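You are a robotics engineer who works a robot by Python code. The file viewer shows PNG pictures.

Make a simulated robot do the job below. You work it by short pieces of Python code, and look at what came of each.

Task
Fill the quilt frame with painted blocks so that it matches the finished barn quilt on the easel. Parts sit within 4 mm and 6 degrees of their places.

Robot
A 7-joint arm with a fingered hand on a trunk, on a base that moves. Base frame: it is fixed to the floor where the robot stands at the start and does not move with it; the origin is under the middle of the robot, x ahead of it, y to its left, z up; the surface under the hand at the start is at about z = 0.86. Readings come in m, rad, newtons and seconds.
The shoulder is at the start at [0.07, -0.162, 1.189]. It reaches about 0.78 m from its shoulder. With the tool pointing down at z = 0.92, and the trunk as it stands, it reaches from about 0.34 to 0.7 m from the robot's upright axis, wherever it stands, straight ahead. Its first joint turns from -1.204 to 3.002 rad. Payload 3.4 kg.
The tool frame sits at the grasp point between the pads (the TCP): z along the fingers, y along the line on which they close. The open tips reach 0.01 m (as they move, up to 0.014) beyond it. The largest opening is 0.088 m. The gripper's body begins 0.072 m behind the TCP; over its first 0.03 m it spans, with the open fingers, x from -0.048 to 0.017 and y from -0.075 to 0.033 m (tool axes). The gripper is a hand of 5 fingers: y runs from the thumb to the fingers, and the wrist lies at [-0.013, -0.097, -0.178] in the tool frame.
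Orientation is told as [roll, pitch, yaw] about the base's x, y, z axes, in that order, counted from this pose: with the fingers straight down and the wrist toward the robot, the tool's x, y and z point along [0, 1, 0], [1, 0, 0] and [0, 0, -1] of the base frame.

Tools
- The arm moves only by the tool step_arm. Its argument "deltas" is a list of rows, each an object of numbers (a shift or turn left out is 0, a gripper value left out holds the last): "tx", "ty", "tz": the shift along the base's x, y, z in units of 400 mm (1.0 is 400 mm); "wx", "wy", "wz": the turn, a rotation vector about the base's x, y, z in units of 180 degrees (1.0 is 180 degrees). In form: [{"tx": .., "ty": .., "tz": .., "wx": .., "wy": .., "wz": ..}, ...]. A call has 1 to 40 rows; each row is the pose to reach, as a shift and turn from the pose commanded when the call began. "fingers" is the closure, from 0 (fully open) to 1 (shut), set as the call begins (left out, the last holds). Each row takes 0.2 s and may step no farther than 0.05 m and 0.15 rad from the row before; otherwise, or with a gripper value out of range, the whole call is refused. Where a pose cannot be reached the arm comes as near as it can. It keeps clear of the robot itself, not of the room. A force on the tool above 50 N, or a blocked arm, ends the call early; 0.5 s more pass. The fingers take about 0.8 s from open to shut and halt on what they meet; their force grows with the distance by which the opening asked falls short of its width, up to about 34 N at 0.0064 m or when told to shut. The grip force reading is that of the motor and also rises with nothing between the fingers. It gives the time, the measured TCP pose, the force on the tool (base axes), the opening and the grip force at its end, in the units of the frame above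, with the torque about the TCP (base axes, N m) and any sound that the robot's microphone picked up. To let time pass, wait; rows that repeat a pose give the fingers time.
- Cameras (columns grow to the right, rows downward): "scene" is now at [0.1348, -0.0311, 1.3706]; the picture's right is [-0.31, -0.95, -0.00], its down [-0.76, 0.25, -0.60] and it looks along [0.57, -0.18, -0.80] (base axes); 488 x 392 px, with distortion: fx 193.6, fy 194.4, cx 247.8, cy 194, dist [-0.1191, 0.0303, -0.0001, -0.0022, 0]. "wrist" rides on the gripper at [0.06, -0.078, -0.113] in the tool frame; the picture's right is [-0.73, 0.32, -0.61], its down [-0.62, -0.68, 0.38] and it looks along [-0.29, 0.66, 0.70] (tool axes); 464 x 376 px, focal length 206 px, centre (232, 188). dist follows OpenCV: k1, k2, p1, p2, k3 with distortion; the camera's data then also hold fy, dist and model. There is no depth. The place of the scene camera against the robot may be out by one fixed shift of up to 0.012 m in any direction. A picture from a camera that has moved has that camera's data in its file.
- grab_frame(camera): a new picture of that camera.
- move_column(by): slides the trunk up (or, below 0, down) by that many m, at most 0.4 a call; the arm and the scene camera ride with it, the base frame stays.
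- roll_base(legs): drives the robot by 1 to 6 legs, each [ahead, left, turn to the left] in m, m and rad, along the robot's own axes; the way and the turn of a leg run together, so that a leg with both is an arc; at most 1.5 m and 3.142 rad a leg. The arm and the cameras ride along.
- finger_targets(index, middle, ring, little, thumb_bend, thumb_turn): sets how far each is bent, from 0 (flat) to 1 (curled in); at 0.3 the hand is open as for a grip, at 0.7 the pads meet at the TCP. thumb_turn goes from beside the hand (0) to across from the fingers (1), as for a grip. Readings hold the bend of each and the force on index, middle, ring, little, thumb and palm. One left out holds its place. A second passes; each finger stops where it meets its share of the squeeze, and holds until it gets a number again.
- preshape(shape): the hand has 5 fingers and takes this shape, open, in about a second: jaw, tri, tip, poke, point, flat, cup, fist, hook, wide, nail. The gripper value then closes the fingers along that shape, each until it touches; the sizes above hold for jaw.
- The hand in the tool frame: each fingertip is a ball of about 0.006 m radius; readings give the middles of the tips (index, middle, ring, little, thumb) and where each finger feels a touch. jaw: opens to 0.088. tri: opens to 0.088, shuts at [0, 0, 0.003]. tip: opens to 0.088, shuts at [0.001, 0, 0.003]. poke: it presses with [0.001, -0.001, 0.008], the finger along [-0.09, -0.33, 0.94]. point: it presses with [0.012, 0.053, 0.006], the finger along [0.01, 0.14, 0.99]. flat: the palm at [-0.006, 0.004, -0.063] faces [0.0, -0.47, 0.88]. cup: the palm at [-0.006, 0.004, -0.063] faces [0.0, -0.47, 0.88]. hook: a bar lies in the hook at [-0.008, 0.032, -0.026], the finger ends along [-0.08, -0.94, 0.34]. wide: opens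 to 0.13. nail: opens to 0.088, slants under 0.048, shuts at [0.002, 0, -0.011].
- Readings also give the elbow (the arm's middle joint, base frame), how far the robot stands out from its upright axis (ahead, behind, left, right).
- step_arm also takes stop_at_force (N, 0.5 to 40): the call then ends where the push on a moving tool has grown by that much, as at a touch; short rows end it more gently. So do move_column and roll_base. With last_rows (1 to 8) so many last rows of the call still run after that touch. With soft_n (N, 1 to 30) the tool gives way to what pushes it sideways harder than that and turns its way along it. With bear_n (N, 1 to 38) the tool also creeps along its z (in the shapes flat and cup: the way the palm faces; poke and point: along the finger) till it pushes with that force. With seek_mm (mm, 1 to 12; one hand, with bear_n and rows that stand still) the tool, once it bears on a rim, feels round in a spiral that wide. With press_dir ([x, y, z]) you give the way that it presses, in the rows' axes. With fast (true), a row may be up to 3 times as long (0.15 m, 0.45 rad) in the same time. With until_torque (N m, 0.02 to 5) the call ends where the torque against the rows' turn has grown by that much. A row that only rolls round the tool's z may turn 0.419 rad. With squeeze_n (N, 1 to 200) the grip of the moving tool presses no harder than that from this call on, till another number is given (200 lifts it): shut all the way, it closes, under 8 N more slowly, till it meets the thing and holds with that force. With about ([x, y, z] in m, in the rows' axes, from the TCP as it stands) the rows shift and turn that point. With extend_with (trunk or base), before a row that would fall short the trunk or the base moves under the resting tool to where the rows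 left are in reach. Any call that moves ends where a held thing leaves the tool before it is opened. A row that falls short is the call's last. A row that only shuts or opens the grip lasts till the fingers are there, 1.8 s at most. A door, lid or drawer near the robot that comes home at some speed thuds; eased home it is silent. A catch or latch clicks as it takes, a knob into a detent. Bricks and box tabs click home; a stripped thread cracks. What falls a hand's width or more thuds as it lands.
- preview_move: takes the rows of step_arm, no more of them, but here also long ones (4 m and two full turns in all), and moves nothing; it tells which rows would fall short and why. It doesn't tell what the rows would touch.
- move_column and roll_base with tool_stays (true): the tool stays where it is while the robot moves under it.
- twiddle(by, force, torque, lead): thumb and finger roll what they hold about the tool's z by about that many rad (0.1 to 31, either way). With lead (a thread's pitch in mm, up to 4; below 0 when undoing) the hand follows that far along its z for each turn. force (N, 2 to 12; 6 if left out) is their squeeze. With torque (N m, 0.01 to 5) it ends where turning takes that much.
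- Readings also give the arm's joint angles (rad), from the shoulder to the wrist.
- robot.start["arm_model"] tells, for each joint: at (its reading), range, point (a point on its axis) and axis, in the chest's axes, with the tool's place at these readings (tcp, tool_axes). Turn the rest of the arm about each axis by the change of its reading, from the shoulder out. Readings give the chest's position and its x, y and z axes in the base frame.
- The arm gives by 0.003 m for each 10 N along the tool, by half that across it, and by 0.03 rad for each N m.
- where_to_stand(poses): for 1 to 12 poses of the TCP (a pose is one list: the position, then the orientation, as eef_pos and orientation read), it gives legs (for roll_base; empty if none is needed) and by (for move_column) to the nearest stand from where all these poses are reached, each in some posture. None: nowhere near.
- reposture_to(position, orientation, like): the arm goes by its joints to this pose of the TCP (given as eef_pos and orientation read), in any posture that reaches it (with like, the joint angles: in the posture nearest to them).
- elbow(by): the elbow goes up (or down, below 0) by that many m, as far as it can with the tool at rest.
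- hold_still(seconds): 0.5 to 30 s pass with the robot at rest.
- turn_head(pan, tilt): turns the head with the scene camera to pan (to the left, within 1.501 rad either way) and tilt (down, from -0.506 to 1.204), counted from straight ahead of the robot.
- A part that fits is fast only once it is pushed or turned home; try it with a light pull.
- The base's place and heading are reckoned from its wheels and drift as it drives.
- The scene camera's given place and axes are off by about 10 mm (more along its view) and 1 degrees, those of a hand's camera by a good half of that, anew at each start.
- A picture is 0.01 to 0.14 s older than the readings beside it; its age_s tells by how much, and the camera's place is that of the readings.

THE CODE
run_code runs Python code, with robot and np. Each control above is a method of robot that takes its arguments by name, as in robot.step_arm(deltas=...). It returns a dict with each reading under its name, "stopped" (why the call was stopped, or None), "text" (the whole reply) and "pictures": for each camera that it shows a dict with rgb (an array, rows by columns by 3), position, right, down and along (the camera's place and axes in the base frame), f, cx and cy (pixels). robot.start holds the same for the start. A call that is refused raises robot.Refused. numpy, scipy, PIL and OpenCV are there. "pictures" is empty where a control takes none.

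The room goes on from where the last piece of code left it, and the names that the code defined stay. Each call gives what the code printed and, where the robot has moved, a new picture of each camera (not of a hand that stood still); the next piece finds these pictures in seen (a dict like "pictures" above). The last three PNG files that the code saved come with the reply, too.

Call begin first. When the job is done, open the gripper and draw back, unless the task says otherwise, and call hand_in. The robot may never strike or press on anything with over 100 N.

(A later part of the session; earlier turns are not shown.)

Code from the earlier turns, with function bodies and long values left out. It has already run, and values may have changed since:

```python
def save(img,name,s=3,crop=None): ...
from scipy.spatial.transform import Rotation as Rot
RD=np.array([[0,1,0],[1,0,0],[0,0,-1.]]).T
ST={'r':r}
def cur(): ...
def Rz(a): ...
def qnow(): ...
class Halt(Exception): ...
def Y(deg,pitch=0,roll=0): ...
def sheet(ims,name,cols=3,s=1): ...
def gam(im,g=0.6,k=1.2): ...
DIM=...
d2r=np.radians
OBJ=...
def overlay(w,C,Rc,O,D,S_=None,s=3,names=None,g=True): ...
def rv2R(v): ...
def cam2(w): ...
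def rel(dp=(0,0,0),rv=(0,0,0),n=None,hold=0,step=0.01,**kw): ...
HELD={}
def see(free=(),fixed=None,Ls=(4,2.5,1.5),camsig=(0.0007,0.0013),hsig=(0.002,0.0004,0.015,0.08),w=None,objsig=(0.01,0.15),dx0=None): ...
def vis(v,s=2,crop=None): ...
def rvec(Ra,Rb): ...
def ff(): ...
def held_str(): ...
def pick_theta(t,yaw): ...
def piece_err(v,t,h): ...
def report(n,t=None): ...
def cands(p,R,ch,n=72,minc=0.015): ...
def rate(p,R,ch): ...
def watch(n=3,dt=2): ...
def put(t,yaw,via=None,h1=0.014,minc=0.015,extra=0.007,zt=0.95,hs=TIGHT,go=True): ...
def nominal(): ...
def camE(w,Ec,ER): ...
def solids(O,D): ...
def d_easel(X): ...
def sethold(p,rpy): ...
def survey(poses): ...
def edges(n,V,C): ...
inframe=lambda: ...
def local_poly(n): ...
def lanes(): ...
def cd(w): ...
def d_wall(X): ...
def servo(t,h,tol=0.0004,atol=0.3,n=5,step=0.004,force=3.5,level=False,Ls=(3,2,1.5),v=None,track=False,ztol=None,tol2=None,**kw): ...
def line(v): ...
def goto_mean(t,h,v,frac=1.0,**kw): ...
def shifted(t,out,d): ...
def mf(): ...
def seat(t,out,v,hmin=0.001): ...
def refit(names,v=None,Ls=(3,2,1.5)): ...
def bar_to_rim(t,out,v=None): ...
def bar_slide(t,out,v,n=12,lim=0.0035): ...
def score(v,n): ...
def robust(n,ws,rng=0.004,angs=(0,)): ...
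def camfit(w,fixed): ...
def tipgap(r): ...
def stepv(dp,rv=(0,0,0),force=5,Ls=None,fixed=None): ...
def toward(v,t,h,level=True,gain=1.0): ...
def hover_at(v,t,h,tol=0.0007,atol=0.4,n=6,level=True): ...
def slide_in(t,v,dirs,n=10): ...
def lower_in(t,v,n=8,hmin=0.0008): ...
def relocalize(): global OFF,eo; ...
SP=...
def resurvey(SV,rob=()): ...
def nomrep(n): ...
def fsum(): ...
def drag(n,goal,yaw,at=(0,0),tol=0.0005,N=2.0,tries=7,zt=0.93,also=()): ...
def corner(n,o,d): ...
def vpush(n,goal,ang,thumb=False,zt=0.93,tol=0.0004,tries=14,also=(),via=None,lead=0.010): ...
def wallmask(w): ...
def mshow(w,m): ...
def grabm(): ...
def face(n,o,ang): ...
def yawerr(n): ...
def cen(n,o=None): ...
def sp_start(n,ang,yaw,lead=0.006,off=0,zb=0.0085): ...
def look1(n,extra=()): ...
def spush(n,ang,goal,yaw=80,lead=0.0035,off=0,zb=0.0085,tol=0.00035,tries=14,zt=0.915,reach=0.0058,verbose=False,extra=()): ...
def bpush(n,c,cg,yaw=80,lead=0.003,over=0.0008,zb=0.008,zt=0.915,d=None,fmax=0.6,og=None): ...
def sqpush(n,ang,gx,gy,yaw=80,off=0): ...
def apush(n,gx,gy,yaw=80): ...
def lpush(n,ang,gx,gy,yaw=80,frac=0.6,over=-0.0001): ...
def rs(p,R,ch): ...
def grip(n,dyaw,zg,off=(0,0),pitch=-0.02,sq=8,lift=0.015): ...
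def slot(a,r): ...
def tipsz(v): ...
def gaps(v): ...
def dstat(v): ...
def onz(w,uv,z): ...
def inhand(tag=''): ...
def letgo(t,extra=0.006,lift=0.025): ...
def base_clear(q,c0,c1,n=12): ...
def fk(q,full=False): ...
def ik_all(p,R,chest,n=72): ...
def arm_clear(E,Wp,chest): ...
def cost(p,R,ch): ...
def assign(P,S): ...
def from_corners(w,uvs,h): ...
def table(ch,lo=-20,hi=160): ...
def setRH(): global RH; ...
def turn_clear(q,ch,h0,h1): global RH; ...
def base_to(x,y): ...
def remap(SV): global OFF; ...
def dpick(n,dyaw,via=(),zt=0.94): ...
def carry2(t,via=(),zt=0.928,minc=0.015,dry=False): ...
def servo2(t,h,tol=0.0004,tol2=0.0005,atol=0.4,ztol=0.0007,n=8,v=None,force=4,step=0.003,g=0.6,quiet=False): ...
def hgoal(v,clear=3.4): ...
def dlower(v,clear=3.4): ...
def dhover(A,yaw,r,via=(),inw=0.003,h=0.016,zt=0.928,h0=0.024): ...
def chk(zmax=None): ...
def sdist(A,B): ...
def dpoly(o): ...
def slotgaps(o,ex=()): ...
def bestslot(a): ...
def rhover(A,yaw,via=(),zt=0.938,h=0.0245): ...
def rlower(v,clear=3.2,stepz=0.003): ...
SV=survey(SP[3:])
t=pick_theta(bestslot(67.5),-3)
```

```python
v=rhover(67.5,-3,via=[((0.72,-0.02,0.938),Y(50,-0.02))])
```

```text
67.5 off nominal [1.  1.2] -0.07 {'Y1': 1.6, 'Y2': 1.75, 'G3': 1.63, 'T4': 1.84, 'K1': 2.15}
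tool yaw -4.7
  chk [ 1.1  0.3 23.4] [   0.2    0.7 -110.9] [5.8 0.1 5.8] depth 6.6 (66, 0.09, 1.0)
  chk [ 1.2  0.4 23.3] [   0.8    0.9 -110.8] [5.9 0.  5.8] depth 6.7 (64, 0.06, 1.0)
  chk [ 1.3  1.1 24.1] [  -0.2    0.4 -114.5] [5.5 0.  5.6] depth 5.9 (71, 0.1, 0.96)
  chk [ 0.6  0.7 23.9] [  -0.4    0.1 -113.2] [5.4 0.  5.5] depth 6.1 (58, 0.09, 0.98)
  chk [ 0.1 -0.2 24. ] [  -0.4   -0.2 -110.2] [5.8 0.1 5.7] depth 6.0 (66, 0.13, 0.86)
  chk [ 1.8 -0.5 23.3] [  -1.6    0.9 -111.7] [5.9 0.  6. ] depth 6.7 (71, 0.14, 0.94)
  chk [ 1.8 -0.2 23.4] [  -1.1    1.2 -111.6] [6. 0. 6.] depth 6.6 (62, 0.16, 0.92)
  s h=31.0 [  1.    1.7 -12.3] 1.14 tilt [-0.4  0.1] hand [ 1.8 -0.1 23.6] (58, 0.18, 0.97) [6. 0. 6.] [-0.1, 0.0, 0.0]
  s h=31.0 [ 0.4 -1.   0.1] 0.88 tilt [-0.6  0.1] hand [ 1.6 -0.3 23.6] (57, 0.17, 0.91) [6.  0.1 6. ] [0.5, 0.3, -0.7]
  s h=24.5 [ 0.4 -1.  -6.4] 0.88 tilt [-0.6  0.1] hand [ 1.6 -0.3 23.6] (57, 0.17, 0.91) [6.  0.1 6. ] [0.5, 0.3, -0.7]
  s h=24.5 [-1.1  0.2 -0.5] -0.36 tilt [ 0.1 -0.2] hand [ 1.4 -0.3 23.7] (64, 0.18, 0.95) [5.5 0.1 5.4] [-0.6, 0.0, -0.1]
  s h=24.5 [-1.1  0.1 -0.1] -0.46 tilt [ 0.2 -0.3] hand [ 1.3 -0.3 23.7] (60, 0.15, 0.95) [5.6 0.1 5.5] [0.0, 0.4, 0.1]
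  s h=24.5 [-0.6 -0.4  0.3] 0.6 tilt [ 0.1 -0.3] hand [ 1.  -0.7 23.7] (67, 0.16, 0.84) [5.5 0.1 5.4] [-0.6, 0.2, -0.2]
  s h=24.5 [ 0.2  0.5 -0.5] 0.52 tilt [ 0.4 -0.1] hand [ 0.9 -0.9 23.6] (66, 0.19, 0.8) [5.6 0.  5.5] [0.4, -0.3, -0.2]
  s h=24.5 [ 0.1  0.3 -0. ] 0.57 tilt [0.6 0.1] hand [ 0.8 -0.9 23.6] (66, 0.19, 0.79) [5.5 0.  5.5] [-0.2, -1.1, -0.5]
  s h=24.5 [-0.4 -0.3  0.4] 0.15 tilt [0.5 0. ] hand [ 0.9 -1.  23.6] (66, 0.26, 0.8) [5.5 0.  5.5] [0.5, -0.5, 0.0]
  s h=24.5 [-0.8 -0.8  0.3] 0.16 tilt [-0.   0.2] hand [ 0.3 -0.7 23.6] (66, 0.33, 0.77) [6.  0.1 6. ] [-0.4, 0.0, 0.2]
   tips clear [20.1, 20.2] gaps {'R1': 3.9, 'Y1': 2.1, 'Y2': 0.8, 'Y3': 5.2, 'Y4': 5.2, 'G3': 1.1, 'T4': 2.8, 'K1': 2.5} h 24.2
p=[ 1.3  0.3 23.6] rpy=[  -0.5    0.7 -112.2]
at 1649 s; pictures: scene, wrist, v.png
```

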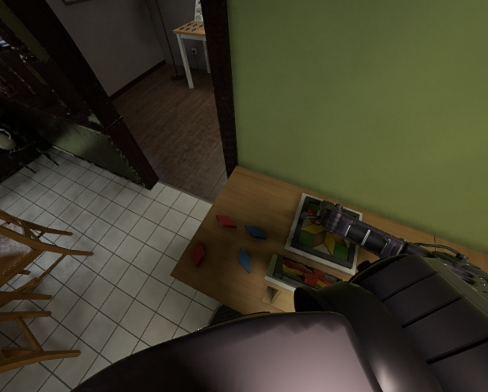

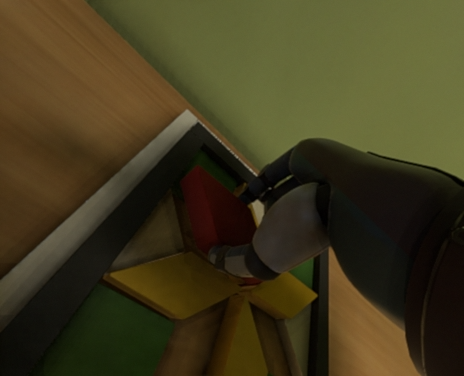

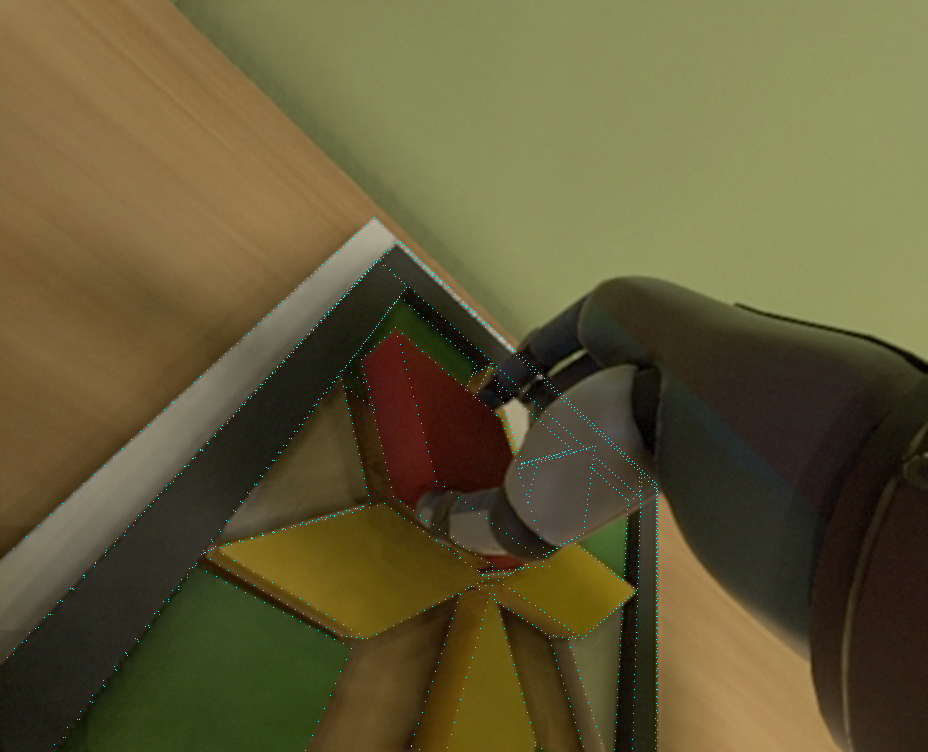

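```python
print(ST['r']['fingertips'],ST['r']['touch'])
for k in range(3):
    v=see(hsig=(0.0015,0.0002,0.02,0.03),Ls=(3,2,1.5)); HELD['p'],HELD['R']=v['h']; print(held_str(),v['info']['R2'],(v['dx'][:3]*1000).round(1))
v=servo2(ST['t'],0.0235,tol=0.0005,tol2=0.0007,atol=0.45,ztol=0.0012,n=6); dstat(v)
im=overlay(v['w'],v['C'],v['Rc'],v['O'],DIM,s=4); save(gam(im[480:1280,500:1300],0.8,1.3),'v.png',1)
```

```text
[[-0.0001, 0.0222, 0.0025], [-0.006, -0.0012, -0.0496], [-0.0217, -0.003, -0.0557], [-0.0311, -0.0033, -0.0598], [0.0006, -0.0234, 0.0018]] [[-0.0001, 0.0191, 0.0028], None, None, None, [0.001, -0.02, 0.0021]]
p=[ 0.3 -0.8 23.6] rpy=[  -1.4    0.2 -112.7] (68, 0.31, 0.79) [ 0.1  0.5 -0. ]
p=[ 0.4 -0.8 23.6] rpy=[  -2.    -0.6 -113. ] (71, 0.3, 0.76) [ 0.1  0.6 -0. ]
p=[ 0.4 -0.8 23.6] rpy=[  -2.2   -1.  -113.2] (69, 0.28, 0.81) [ 0.1  0.5 -0. ]
  s h=23.5 [-0.7 -0.6 -0.7] 1.07 tilt [-1.2 -1.6] hand [ 0.5 -0.8 23.6] (67, 0.26, 0.82) [6.  0.1 6. ] [-0.4, 0.0, 0.2]
  s h=23.5 [ 0.   0.3 -1.3] 0.81 tilt [-1.3 -1.5] hand [ 0.4 -1.  23.6] (70, 0.28, 0.81) [6.1 0.1 6. ] [0.5, -1.2, 0.2]
  s h=23.5 [ 0.7  0.9 -0.9] 0.33 tilt [-1.3 -1.6] hand [ 0.4 -1.1 23.6] (71, 0.33, 0.77) [6. 0. 6.] [0.8, -0.3, -0.6]
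  s h=23.5 [ 0.  -0.1  0.1] 0.47 tilt [-1.4 -1.7] hand [ 0.4 -1.2 23.5] (69, 0.3, 0.83) [6.  0.1 6.1] [0.4, 0.0, -0.2]
  s h=23.5 [ 0.2 -0.1  0.6] -0.11 tilt [-1.4 -1.5] hand [ 0.4 -1.1 23.5] (68, 0.35, 0.78) [5.9 0.1 6.1] [0.1, -0.2, -0.3]
  s h=23.5 [ 0.1 -0.   0.5] 0.05 tilt [-1.5 -1.5] hand [ 0.3 -1.3 23.5] (69, 0.29, 0.72) [6.  0.  5.9] [-0.1, 0.2, -0.8]
  s h=23.5 [-0.4  0.5  0. ] 0.01 tilt [-1.5 -1.5] hand [ 0.4 -1.3 23.5] (68, 0.3, 0.81) [5.9 0.  6. ] [0.2, -0.7, 0.1]
   tips clear [27.4, 18.6] gaps {'R1': 4.9, 'Y1': 1.0, 'Y2': 2.0, 'Y3': 5.8, 'Y4': 4.9, 'G3': 2.3, 'T4': 1.5, 'K1': 1.7} h 23.5
at 1655 s; pictures: scene, wrist, v.png
```

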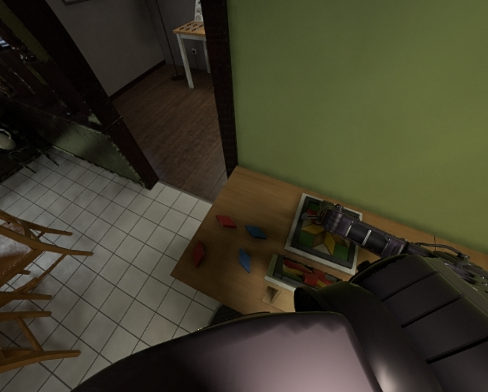

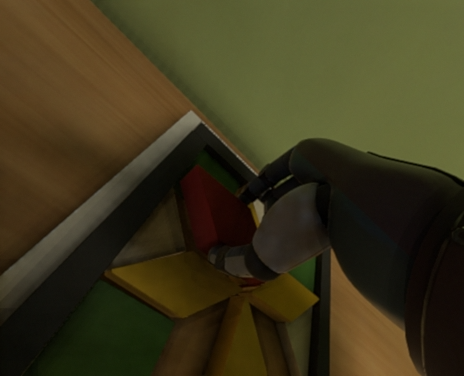

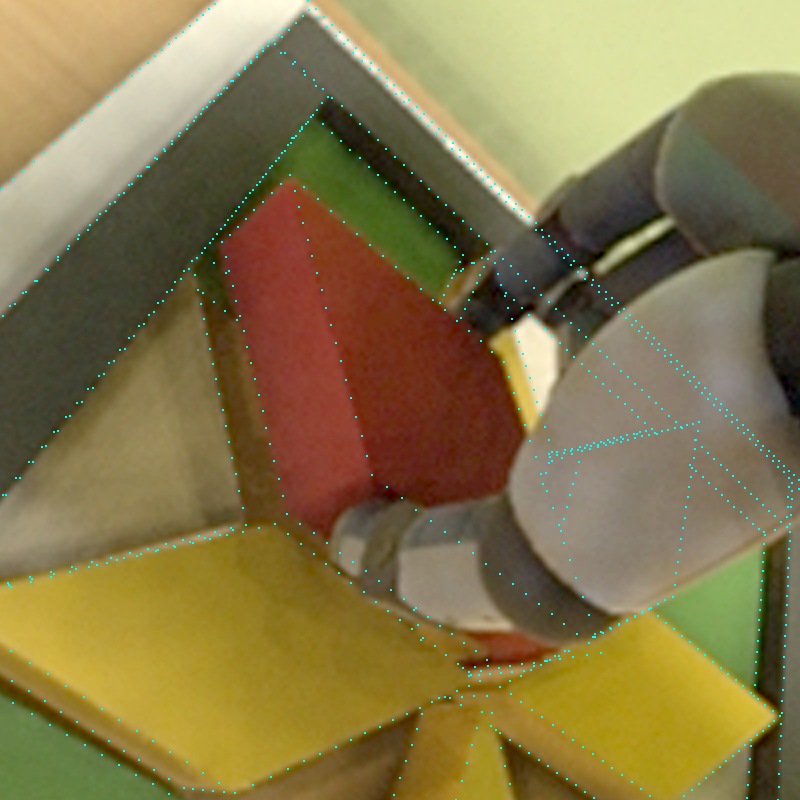

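```python
sethold((0.6,-0.6,23.6),(-0.5,0.4,-112.2))
DH=(0.0006,0.00015,0.003,0.012)
v=servo2(ST['t'],0.023,tol=0.0005,tol2=0.0007,atol=0.45,ztol=0.0012,n=4); dstat(v)
def rlower(v,clear=3.4,stepz=0.003,hs=(0.0006,0.0002,0.004,0.012)):
    t=ST['t']; hg=hgoal(v,clear); print('goal h %.1f'%(hg*1000)); v['ok']=False; h_ref=see(w=v['w'],Ls=(3,2,1.5),hsig=(0.001,0.0005,0.04,0.02))['h']
    for k in range(22):
        dp,da,po,tilt=piece_err(v,t,hg); dl=Rz(-t[2])@dp; h=po[2]-DIM['ff']
        if dp[2]>-0.0007 and abs(dl[1])<0.0007 and abs(dl[0])<0.001 and abs(da)<d2r(0.7): v['ok']=True; break
        crossing=(0.0185<h<0.0245) or (0.0105<h<0.0165); good=abs(dl[1])<0.0006 and abs(dl[0])<0.001 and abs(da)<d2r(0.5)
        dz=max(dp[2],-stepz) if (good or not crossing) else 0
        if dp[2]>-0.002: dz=dp[2]*0.7
        rv=np.r_[0,0,da*0.5 if abs(da)>d2r(0.2) else 0]; mv=Rz(t[2])@np.r_[dl[:2]*0.6,dz]
        r=rel(mv-np.cross(rv,po-v['p']),rv,n=3,hold=3,stop_at_force=3.5); F=np.array(r.get('mean force',r['force']))
        w=grabm(); h2=see(w=w,Ls=(4,2.5,1.5),hsig=(0.001,0.0005,0.04,0.02))['h']; dt=np.degrees(rvec(h_ref[1],h2[1]))[:2]
        v=see(w=w,Ls=(3,2,1.5),hsig=hs); dp,da,po,tilt=piece_err(v,t,hg); v['ok']=False
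        print('  h %.1f'%((po[2]-DIM['ff'])*1000),((Rz(-t[2])@dp)[:2]*1000).round(1),round(np.degrees(da),2),'dtilt',dt.round(1),'hand',(v['h'][0]*1000).round(1),v['info'][HELD['n']],ff(),F.round(1),'min gap',min(gaps(v).values()),r['stopped'] or '')
        if r['stopped'] or F[2]>0.9 or np.linalg.norm(dt)>3.5: print('  touch?',mf()); break
    dstat(v); save(gam(vis(v,3,(110,110,340,330)),0.9,1.15),'v.png',1); return v
v=rlower(v)
```

```text
s h=23.0 [-0.2 -0.2 -0.5] -1.37 tilt [0.3 0.1] hand [ 0.4 -0.5 23.6] (70, 0.37, 0.7) [5.9 0.  6. ] [0.2, -0.7, 0.1]
  s h=23.0 [-0.1 -0.2 -0.1] -0.6 tilt [0.3 0.1] hand [ 0.3 -0.6 23.6] (74, 0.38, 0.69) [5.9 0.  6. ] [0.1, -0.1, 1.1]
  s h=23.0 [-0.2 -0.5 -0.7] -0.02 tilt [ 0.6 -0.2] hand [ 0.3 -0.7 23.6] (65, 0.34, 0.78) [5.9 0.  6. ] [-0.7, -0.1, -0.2]
  s h=23.0 [-0.8 -0.1  0.2] -0.15 tilt [ 0.6 -0.2] hand [ 0.3 -0.6 23.6] (68, 0.3, 0.72) [6. 0. 6.] [-0.4, 0.0, -0.7]
  s h=23.0 [-0.7 -0.1  0.2] -0.15 tilt [ 0.6 -0.2] hand [ 0.3 -0.6 23.6] (67, 0.33, 0.72) [5.9 0.  5.9] [-0.5, -0.4, -1.0]
   tips clear [26.8, 17.9] gaps {'R1': 4.2, 'Y1': 1.4, 'Y2': 1.3, 'Y3': 5.4, 'Y4': 5.0, 'G3': 1.8, 'T4': 2.2, 'K1': 2.1} h 22.8
goal h 8.3
  h 20.6 [ 0.5 -0.2] -0.06 dtilt [ 0.3 -0.4] hand [ 0.3 -0.7 23.5] (67, 0.3, 0.64) [6. 0. 6.] [-0.2 -0.  -0.1] min gap 1.1 
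  h 17.2 [-0.1  0.6] 0.02 dtilt [-0.4  0.1] hand [ 0.3 -0.7 23.6] (68, 0.26, 0.75) [6.1 0.1 6. ] [-0.1 -0.1 -0.1] min gap 0.9 
  h 14.6 [-0.5 -0.7] 0.18 dtilt [-0.1 -0.2] hand [ 0.2 -0.8 23.5] (68, 0.3, 0.71) [6.1 0.  6. ] [-0.1  0.1 -0.4] min gap 1.0 
  h 14.2 [0.1 1.2] -0.36 dtilt [-0.4 -0.3] hand [ 0.1 -1.  23.6] (63, 0.3, 0.68) [5.5 0.1 5.5] [-0.3  0.  -0.5] min gap 0.5 
  h 14.3 [1.  0.6] -0.04 dtilt [-0.1 -0.7] hand [ 0.1 -1.4 23.5] (71, 0.25, 0.63) [5.5 0.1 5.6] [-0.   0.4 -0.3] min gap 0.3 
  h 14.2 [1.4 0.7] 1.5 dtilt [-0.8 -0.4] hand [ 0.7 -1.3 23.5] (59, 0.36, 0.73) [5.6 0.  5.7] [-0.1  0.2 -0.1] min gap 0.4 
  h 14.5 [-1.  -0.8] -0.44 dtilt [-0.7 -0.6] hand [ 0.1 -1.2 23.5] (64, 0.25, 0.8) [6. 0. 6.] [-0.   0.  -0.3] min gap 0.3 
  h 14.2 [-0.   0.7] 0.04 dtilt [-1.6 -0.7] hand [ 0.8 -1.  23.6] (67, 0.24, 0.82) [5.8 0.1 5.8] [ 0.2  0.4 -0.4] min gap 0.9 
  h 14.4 [-0.6 -0.1] 0.12 dtilt [-1.3 -0.8] hand [ 0.6 -1.1 23.6] (63, 0.26, 0.87) [5.8 0.  5.8] [-0.1  0.1 -0.3] min gap 1.5 
  h 11.1 [ 0.1 -1.1] -0.8 dtilt [-0.9 -0.4] hand [ 0.2 -1.  23.6] (61, 0.23, 0.82) [6.  0.  6.1] [-0.   0.  -0.8] min gap 0.2 
  h 10.7 [-0.2 -0.2] 0.72 dtilt [-1.2 -0.1] hand [ 0.5 -1.1 23.6] (58, 0.26, 0.79) [5.8 0.  5.7] [-0.3 -0.1 -0.4] min gap 0.9 
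  h 11.8 [-0.7 -0.1] 0.14 dtilt [-0.7 -0.3] hand [ 0.5 -0.8 23.6] (64, 0.32, 0.72) [6.  0.1 6. ] [ 0.4 -0.3 -0.4] min gap 1.5 
  h 8.6 [ 0.7 -0.2] 0.66 dtilt [-1.   0.2] hand [ 0.4 -1.2 23.5] (53, 0.42, 0.66) [6. 0. 6.] [ 0.1  0.2 -0.1] min gap 0.6 
   tips clear [12.5, 4.2] gaps {'R1': 5.6, 'Y1': 2.2, 'Y2': 2.3, 'Y4': 6.0, 'G3': 0.6, 'T4': 1.7, 'K1': 1.2} h 8.6
at 1678 s; pictures: scene, wrist, v.png
```

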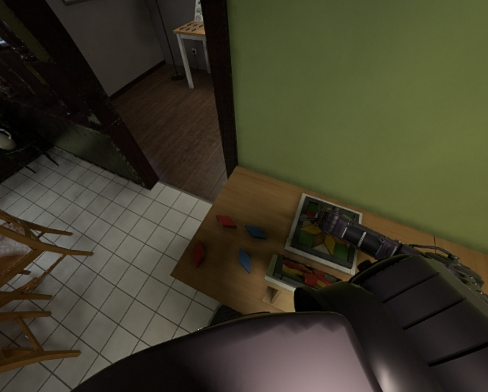

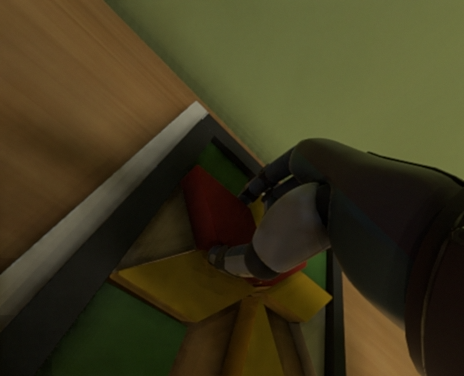

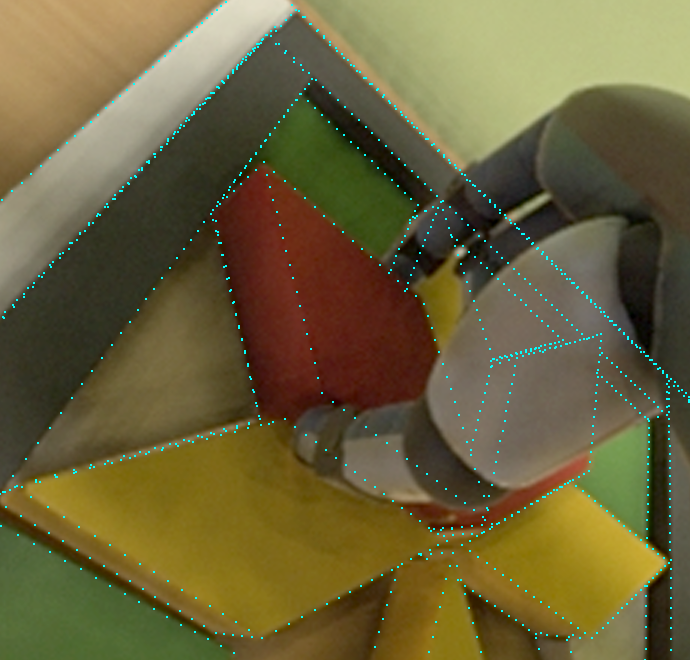

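```python
print(mf()); v=letgo(ST['t'])
rel((0,0,0.015),hold=1)
SV=survey([((0.70,-0.2,0.96),Y(25,-0.2))]+SP[3:]); resurvey(SV,rob=('R2',))
sheet([overlay(w,*cam2(w),OBJ,DIM,s=2,names=['F']+inframe()) for w in (SV[1],SV[2])],'sv.png',2)
```

```text
[ 0.04 -0.28 -0.3 ]
   tips clear [11.1, 3.1] gaps {'R1': 5.2, 'Y1': 1.2, 'Y2': 2.2, 'Y4': 5.2, 'G3': 1.9, 'T4': 1.5, 'K1': 1.4} h 8.9
  eased [1.8 0.  1.8] [ 0.4 -0.1 -8.9]
  sound []
 released R2: in frame [22.3 50. ] err [1.5  0.92] mm 0.42 deg (30, 0.12, 0.83) [0.  0.2 0.1] [-0.7, -0.2, -0.9]
 lifted None R2: in frame [22.2 50.2] err [1.43 1.19] mm 0.35 deg (48, 0.14, 0.77)
R2 at [22.2 50.2] off nominal [2.4 2.4] |3.4| mm 0.3 deg
2.5 4747 mad 0.14
2 4832 mad 0.133
1.5 4788 mad 0.127
F [ 0.6854 -0.2311 -0.0503]
R1 at [ 49. -22.] off nominal [ 1.2 -2.2] |2.5| mm -0.3 deg 186 0.13
R2 at [22.  49.7] off nominal [2.2 1.9] |2.9| mm -0.0 deg 288 0.18
Y1 at [-19.7  48.7] off nominal [0.1 0.9] |0.9| mm -1.1 deg 384 0.13
Y2 at [49.4 19.3] off nominal [ 1.6 -0.5] |1.7| mm -0.4 deg 166 0.13
Y3 at [ 19.7 -50.4] off nominal [-0.1 -2.6] |2.6| mm 0.2 deg 213 0.15
Y4 at [-49.8 -19.9] off nominal [-2.  -0.1] |2.0| mm -0.8 deg 320 0.12
G1 at [-69.3 -69.3] off nominal [-1.7 -1.7] |2.4| mm -0.0 deg 128 0.14
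G2 at [-69.7  68.3] off nominal [-2.1  0.7] |2.2| mm 0.6 deg 139 0.14
G3 at [69.3 69. ] off nominal [1.7 1.4] |2.2| mm -0.1 deg 126 0.07
G4 at [ 69.  -69.4] off nominal [ 1.4 -1.8] |2.3| mm -0.0 deg 57 0.11
T1 at [-76.7  -0.1] off nominal [-0.9 -0. ] |0.9| mm -0.8 deg 179 0.16
T2 at [77.5 -0.9] off nominal [ 1.7 -0.9] |2.0| mm -0.3 deg 45 0.04
T3 at [ -0.4 -77.5] off nominal [-0.4 -1.7] |1.7| mm -0.1 deg 161 0.12
T4 at [ 0.2 77.7] off nominal [0.2 1.9] |1.9| mm 0.1 deg 140 0.08
K1 at [ -9.2 106.6] off nominal [0.8 1. ] |1.3| mm -0.0 deg 572 0.13
K2 at [-106.9   -9.9] off nominal [-1.3  0.1] |1.3| mm -0.1 deg 264 0.31
K3 at [106.1   9.7] off nominal [ 0.5 -0.3] |0.6| mm -0.1 deg 301 0.13
K4 at [   9.5 -106.5] off nominal [-0.5 -0.9] |1.1| mm 0.1 deg 386 0.22
at 1695 s; pictures: scene, wrist, put.png, sv.png
```

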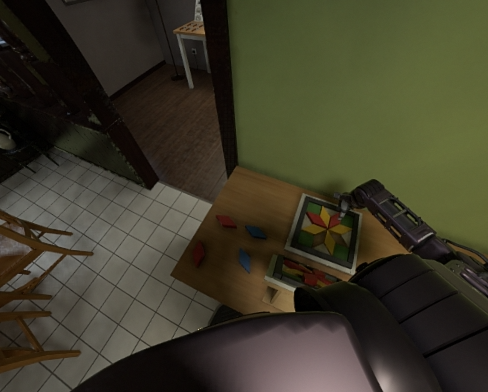

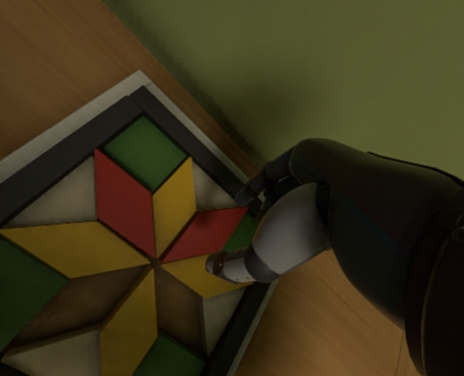

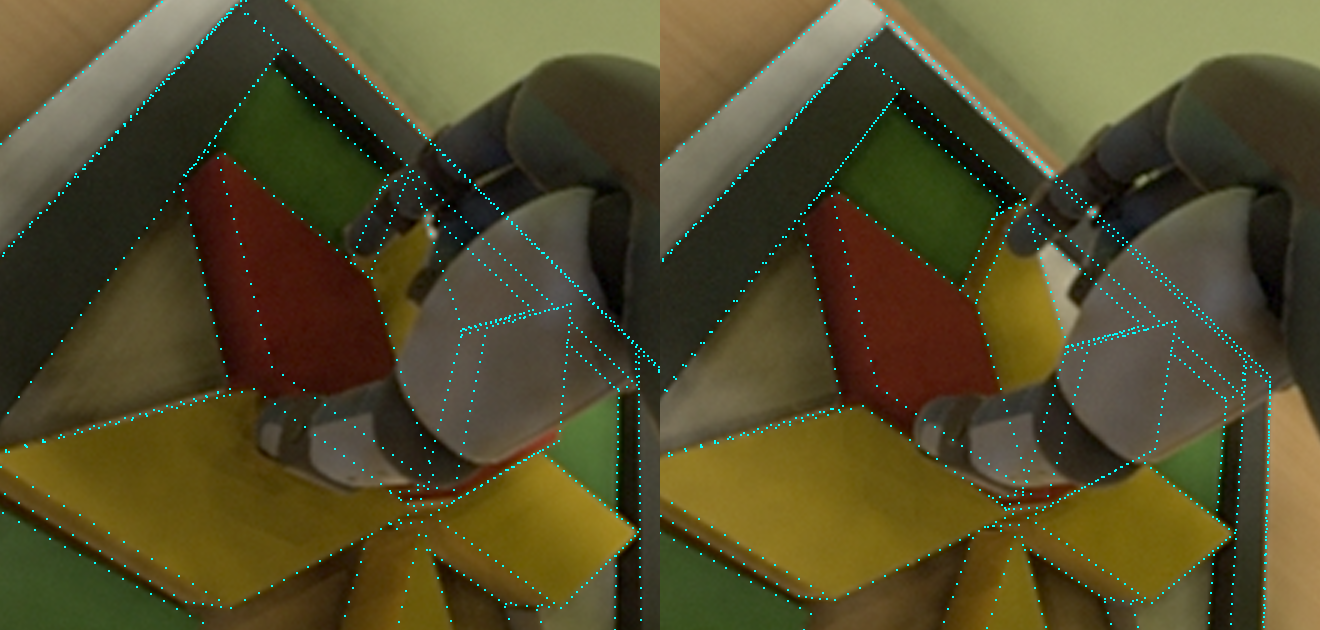

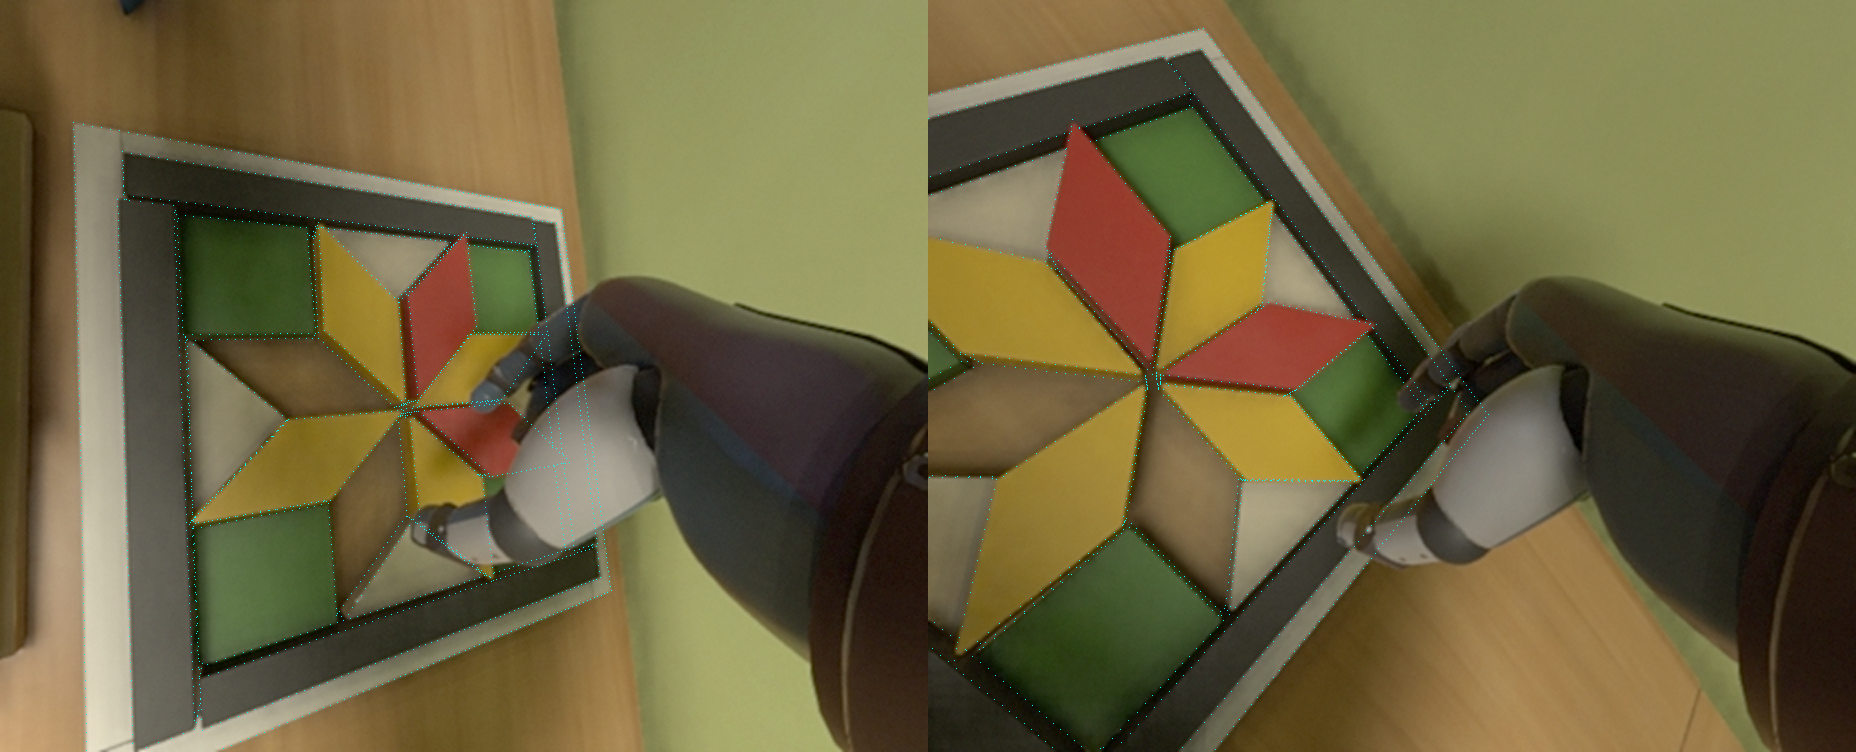

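```python
DH=(0.0007,0.00015,0.008,0.012)
v=dpick('R4',112.5,via=[((0.69,-0.06,0.96),Y(92,-0.02)),((0.58,0.11,0.96),Y(115,-0.02))],zt=0.95)
```

```text
tip clear [(0.1081, 'R3'), (0.117, 'B2')] [0.119 0.315]
 appr R4 (91, 0.18, 0.89) [  0.8  -0.1 -49.6] [-0.21 -0.03  0.21]
 appr R4 (72, 0.16, 0.83) [-0.4  1.8 -0.1] [ 0.27  0.03 -0.23]
 appr R4 (68, 0.14, 0.85) [ 0.7 -1.3  0.1] [-0.05 -0.16  0.21]
 appr R4 (76, 0.31, 0.88) [0.8 0.4 0.2] [-0.06 -0.21 -0.08]
 appr R4 (70, 0.2, 0.83) [-0.6  0.2 -0.4] [-0.28  0.21 -0.06]
 down None [0.4382 0.2007 0.8825] [0.  0.1 0. ] [0.0, 0.4, -0.6] [0.7 0. ]
 down None [0.4366 0.1987 0.883 ] [0. 0. 0.] [0.1, 0.6, -0.5] [-0.5 -1.4]
 down None [0.4389 0.1981 0.8835] [0.1 0.1 0.1] [0.3, 0.3, 0.3] [0.2 1.8]
 down None [0.437  0.2013 0.8823] [0.1 0.  0. ] [0.2, 0.3, -0.7] [-0.5  1.1]
 closed 0.0328 0.035 5.2 [5.9 0.1 6. ] [0.9, 0.2, -0.8] moved [-0.3  0.3] -0.1 (62, 0.32, 0.81) [[0.0001, 0.019, 0.0034], None, None, None, [0.0, -0.0201, 0.003]]
 held0 p=[-0.1  0.2 23.1] rpy=[  -0.9   -0.4 -112.3]
 tips over table [21.  19.9] in block [[-8.0, 20.0], [9.7, -23.5]]
 held1 p=[ 0.7  0.3 23.2] rpy=[  -0.5    0.2 -111.8] (53, 0.23, 0.81) [6.  0.  5.9]
  chk [ 0.8  0.4 23.5] [   0.     2.5 -110.7] [6.  0.  5.9] depth 6.5 (51, 0.31, 0.88)
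at 1718 s; pictures: scene, wrist, pick.png
```

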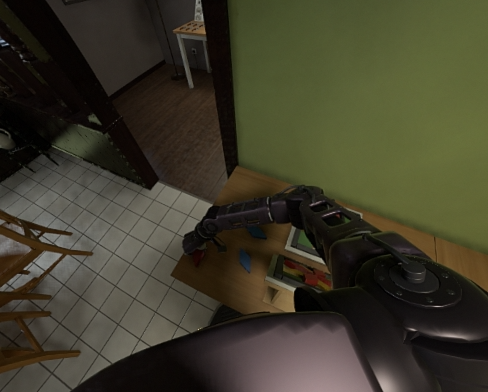

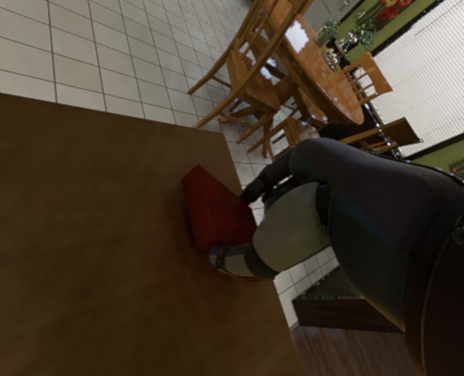

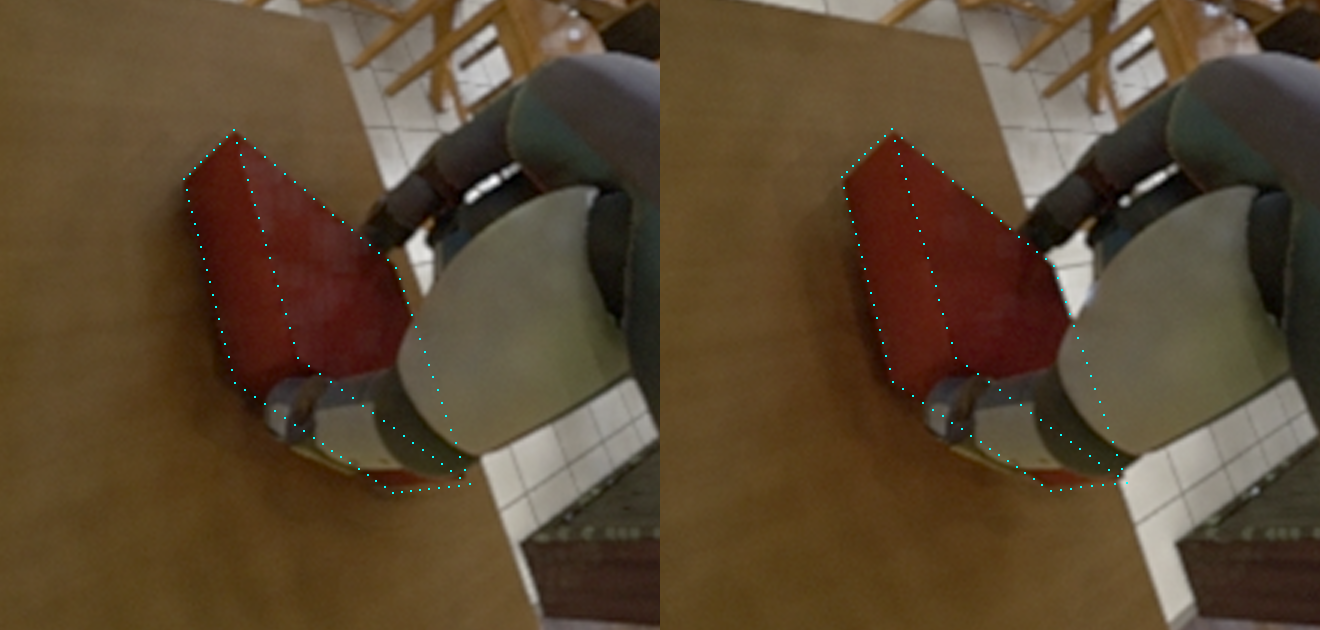

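```python
rel((0.01,-0.05,0.015),step=0.008,hold=1); chk()
v=rhover(157.5,87,via=[((0.61,0.07,0.938),Y(110,-0.02)),((0.67,-0.07,0.938),Y(92,-0.02))])
```

```text
chk [ 0.8  0.5 23.3] [   0.7    2.1 -110.9] [5.9 0.  5.9] depth 6.7 (59, 0.23, 0.88)
157.5 off nominal [-0.2  0.1] -0.55 {'Y1': 1.24, 'Y4': 1.03, 'G2': 1.03, 'T1': 1.27, 'K2': 3.55}
tool yaw 86.2
  chk [ 0.8  0.6 23.4] [   0.5    1.6 -111.1] [5.9 0.  5.9] depth 6.6 (69, 0.17, 0.9)
  chk [ 0.4  0.5 23.8] [  -0.8    1.  -111.6] [5.8 0.  5.9] depth 6.2 (58, 0.24, 0.78)
  chk [ 0.5 -0.9 22.2] [  -3.    -1.5 -111.2] [5.8 0.1 5.7] depth 7.8 (70, 0.29, 0.89)
  chk [ 0.9 -0.4 22.3] [  -2.3   -1.  -110.7] [5.9 0.  5.9] depth 7.7 (69, 0.17, 0.84)
  chk [ 1.6  0.4 22.7] [  -1.3    1.9 -111.6] [6.2 0.  6.3] depth 7.3 (72, 0.16, 0.89)
  chk [ 0.8  0.7 22.5] [  -0.1   -0.8 -110.9] [6.1 0.  6.2] depth 7.5 (55, 0.08, 0.98)
  chk [ 1.3  0.1 22.2] [  -0.1   -0.5 -110.8] [6.1 0.1 5.9] depth 7.8 (59, 0.09, 0.95)
  chk [ 3.8 -2.2 22.9] [  -6.8    4.7 -110.4] [6. 0. 6.] depth 7.1 (45, 0.34, 0.64)
  s h=31.0 [  0.7   0.  -12.4] 0.19 tilt [-0.1  0.1] hand [-0.2  1.4 23.1] (21, 0.32, 0.9) [6. 0. 6.] [0.4, -0.3, -0.4]
  s h=31.0 [-1.3  3.6  0.5] -0.66 tilt [ 0.4 -0.2] hand [ 0.4 -2.1 23.2] (59, 0.36, 0.61) [6.1 0.  6.2] [0.2, -0.3, 0.3]
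  s h=31.0 [-1.4 -1.  -0.4] 0.67 tilt [0.1 0.1] hand [ 0.2 -1.6 23.2] (29, 0.9, 0.28) [6.1 0.  6.1] [0.6, 0.6, -1.6]
  s h=31.0 [-0.  -0.7 -0.4] -0.42 tilt [0.2 0.2] hand [ 0.3 -1.5 23.2] (28, 1.15, 0.29) [5.9 0.1 6. ] [0.6, -0.1, -0.2]
  s h=24.5 [-0.  -0.7 -6.9] -0.42 tilt [0.2 0.2] hand [ 0.3 -1.5 23.2] (28, 1.15, 0.29) [5.9 0.1 6. ] [0.6, -0.1, -0.2]
  s h=24.5 [1.  0.6 0. ] -0.98 tilt [0.1 0.2] hand [ 0.5 -1.4 23.2] (37, 0.97, 0.27) [5.9 0.1 6.1] [0.2, 1.0, 0.4]
  s h=24.5 [-0.1  0.6 -0.5] -0.27 tilt [0.4 0.1] hand [ 0.5 -2.2 23.3] (50, 0.28, 0.68) [6.1 0.  6.1] [-0.7, -0.3, -0.9]
  s h=24.5 [ 0.4 -0.7  0. ] -0.17 tilt [0.6 0.1] hand [ 0.9 -1.9 23.3] (57, 0.33, 0.7) [6. 0. 6.] [-0.5, -0.2, 0.5]
  s h=24.5 [ 0.  -1.8  0.3] 0.21 tilt [0.1 0.3] hand [-0.3  0.5 23.2] (12, 0.18, 0.92) [6.1 0.  6. ] [-0.1, 0.2, -0.5]
  s h=24.5 [ 0.7 -0.9 -0.3] 0.18 tilt [0.1 0.2] hand [-0.2  0.5 23.2] (13, 0.28, 0.69) [5.9 0.1 5.9] [0.0, -0.6, -0.7]
  s h=24.5 [ 0.   0.3 -0. ] 0.76 tilt [0.1 0.2] hand [-0.1 -0.1 23.2] (20, 0.42, 0.6) [5.9 0.1 5.8] [0.2, -0.4, 0.0]
  s h=24.5 [-0.3  1.4 -0.6] 0.3 tilt [0.2 0.3] hand [ 0.1 -1.2 23.2] (24, 1.01, 0.38) [6.  0.1 5.9] [0.3, -0.9, -0.5]
   tips clear [19.2, 19.7] gaps {'R1': 4.4, 'Y1': 2.7, 'Y2': 4.9, 'Y3': 3.0, 'Y4': -0.4, 'G2': 2.2, 'T1': 0.3, 'K2': 2.6} h 25.1
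p=[ 0.2  0.2 23.2] rpy=[  -0.8   -0.2 -112.1]
at 1740 s; pictures: scene, wrist, v.png
```

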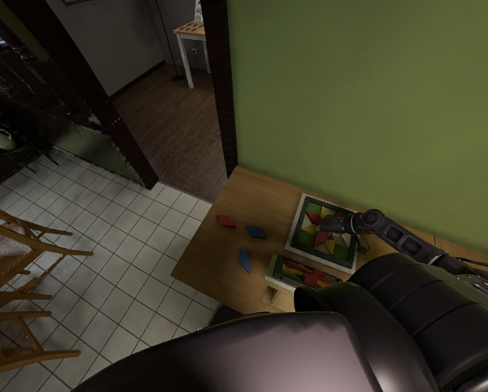

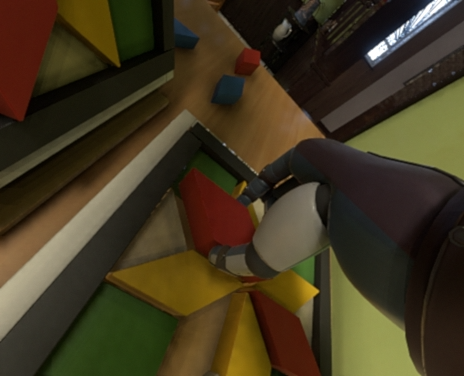

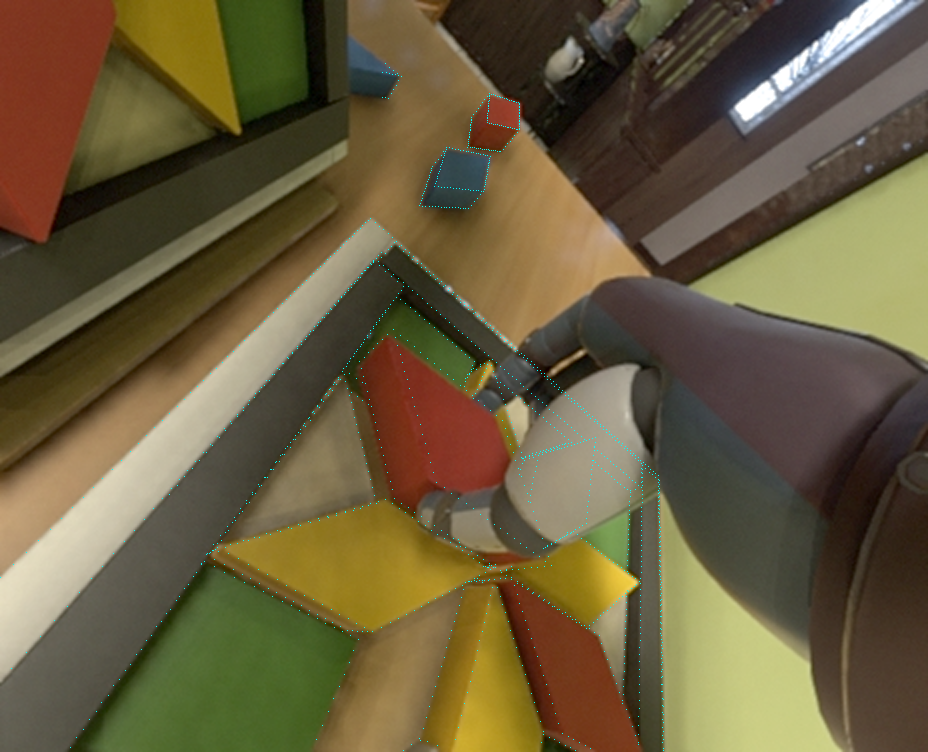

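```python
print(ST['r']['fingertips'],ST['r']['touch'],ST['r']['bend'],mf())
w=grabm(); H0=dict(HELD); out=[]
for p0,r0 in [((0.8,0,23),(0,0,-111)),((2,-1,23),(0,0,-111)),((2,-1,23),(0,0,-108)),((1,-1,23),(0,-3,-108)),((2,-1,23),(0,3,-111)),((3,-1,23),(0,0,-113)),((1,-2,23),(-2,0,-109))]:
    sethold(p0,r0); v=see(w=w,hsig=(0.003,0.0007,0.05,0.06),Ls=(6,4,2.5,1.5)); i=v['info']['R4']
    print(p0,r0,(v['h'][0]*1000).round(1),np.degrees(Rot.from_matrix(RD@v['h'][1]).as_euler('xyz')).round(1),i); out.append((i[0]*i[2],v))
v=max(out,key=lambda x:x[0])[1]; HELD['p'],HELD['R']=v['h']
im=overlay(v['w'],v['C'],v['Rc'],v['O'],DIM,s=4); save(im[560:1260,560:1260],'v.png',1)
```

```text
[[0.0002, 0.0222, 0.004], [-0.007, -0.0019, -0.0485], [-0.0203, -0.0025, -0.0553], [-0.0307, -0.0039, -0.0592], [-0.0005, -0.0243, 0.0027]] [[0.0005, 0.0192, 0.0028], None, None, None, [0.0002, -0.0197, 0.0033]] [0.54, 1.0, 1.0, 1.0, 0.55, 1.0] [ 0.11 -0.25 -0.39]
(0.8, 0, 23) (0, 0, -111) [ 0.9 -0.8 23.8] [   3.     0.4 -109.4] (59, 0.16, 0.8)
(2, -1, 23) (0, 0, -111) [ 0.9 -0.8 23.8] [   3.     0.5 -109.3] (60, 0.19, 0.77)
(2, -1, 23) (0, 0, -108) [-0.3 -3.9 22. ] [   0.6   -5.1 -114.1] (66, 0.27, 0.74)
(1, -1, 23) (0, -3, -108) [-0.3 -3.9 22.1] [  -0.2   -6.4 -114.7] (64, 0.28, 0.78)
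(2, -1, 23) (0, 3, -111) [ 1.  -1.  23.6] [   3.2    1.2 -109. ] (60, 0.17, 0.78)
(3, -1, 23) (0, 0, -113) [ 1.  -0.8 23.8] [   3.     0.4 -109.4] (58, 0.16, 0.84)
(1, -2, 23) (-2, 0, -109) [ 0.9 -0.8 23.8] [   2.8    0.3 -109.4] (58, 0.16, 0.84)
at 1741 s; pictures: scene, wrist, v.png
```

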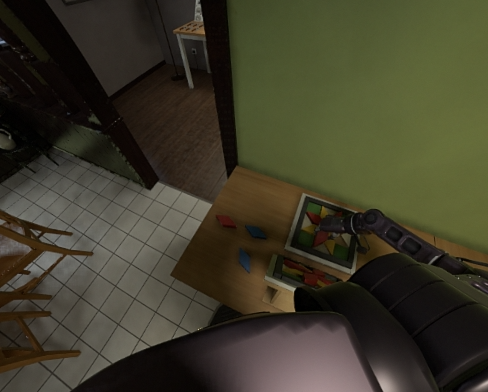

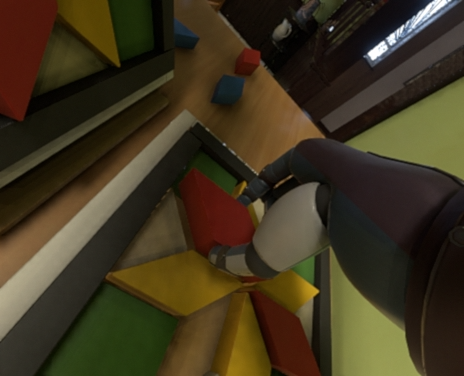

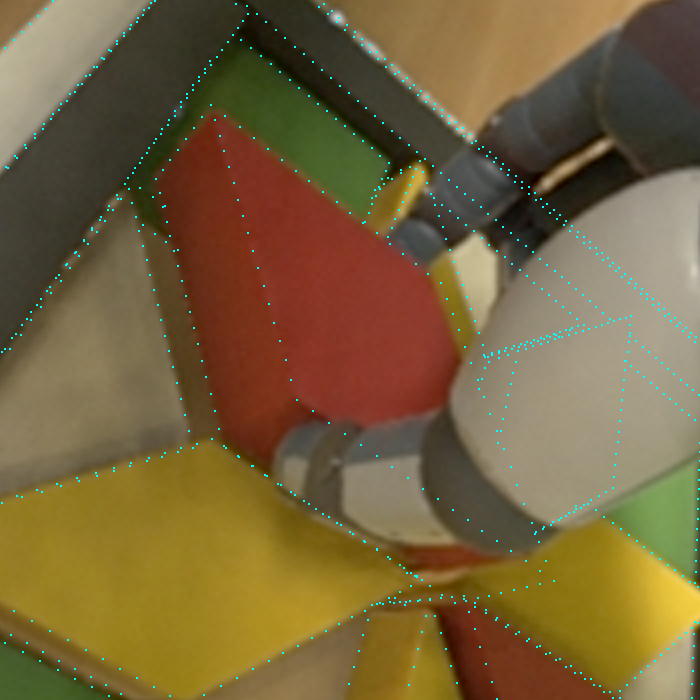

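```python
rel((0,0,0.02),step=0.005,hold=1)
def hfit(show=True):
    best_=None; H0=(HELD['p'].copy(),HELD['R'].copy()); w=grabm(); n=HELD['n']
    for dr in (0,-0.05,0.05):
        HELD['R']=rv2R(np.array([0,dr,0]))@H0[1]; v=see(w=w,hsig=(0.002,0.0007,0.04,0.05),Ls=(5,3,2,1.5)); i=v['info'].get(n,(0,0,0))
        if best_ is None or i[0]*i[2]>best_[0]: best_=(i[0]*i[2],v)
    HELD['p'],HELD['R']=H0; v=best_[1]
    print('  hfit',(v['h'][0]*1000).round(1),np.degrees(Rot.from_matrix(RD@v['h'][1]).as_euler('xyz')).round(1),v['info'].get(n),ff()); return v
ims=[]
for dp in [(0,0,0),(0.03,0.07,0),(0.01,0.06,0),(0.0,0.03,-0.01)]:
    if any(dp): rel(dp,step=0.008,hold=2)
    v=hfit(); ims.append(overlay(v['w'],v['C'],v['Rc'],v['O'],DIM,s=4,names=['R4'])[600:1220,640:1120])
save(np.hstack(ims),'v.png',1); print(cur()[0])
```

```text
hfit [ 1.2 -2.8 22.2] [  -1.6   -9.4 -117.4] (48, 0.16, 0.92) [6.2 0.1 6.2]
  hfit [-0.2 -4.9 22. ] [  -1.4   -7.7 -115.9] (75, 0.26, 0.8) [6.1 0.1 6.2]
  hfit [-0.5 -3.9 22. ] [   0.3   -7.6 -115.2] (64, 0.14, 0.94) [5.9 0.  5.9]
  hfit [-0.6 -3.8 22.4] [  -0.4   -7.  -114.9] (69, 0.16, 0.9) [5.9 0.1 5.8]
[ 0.6783 -0.0466  0.9296]
at 1748 s; pictures: scene, wrist, v.png
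```

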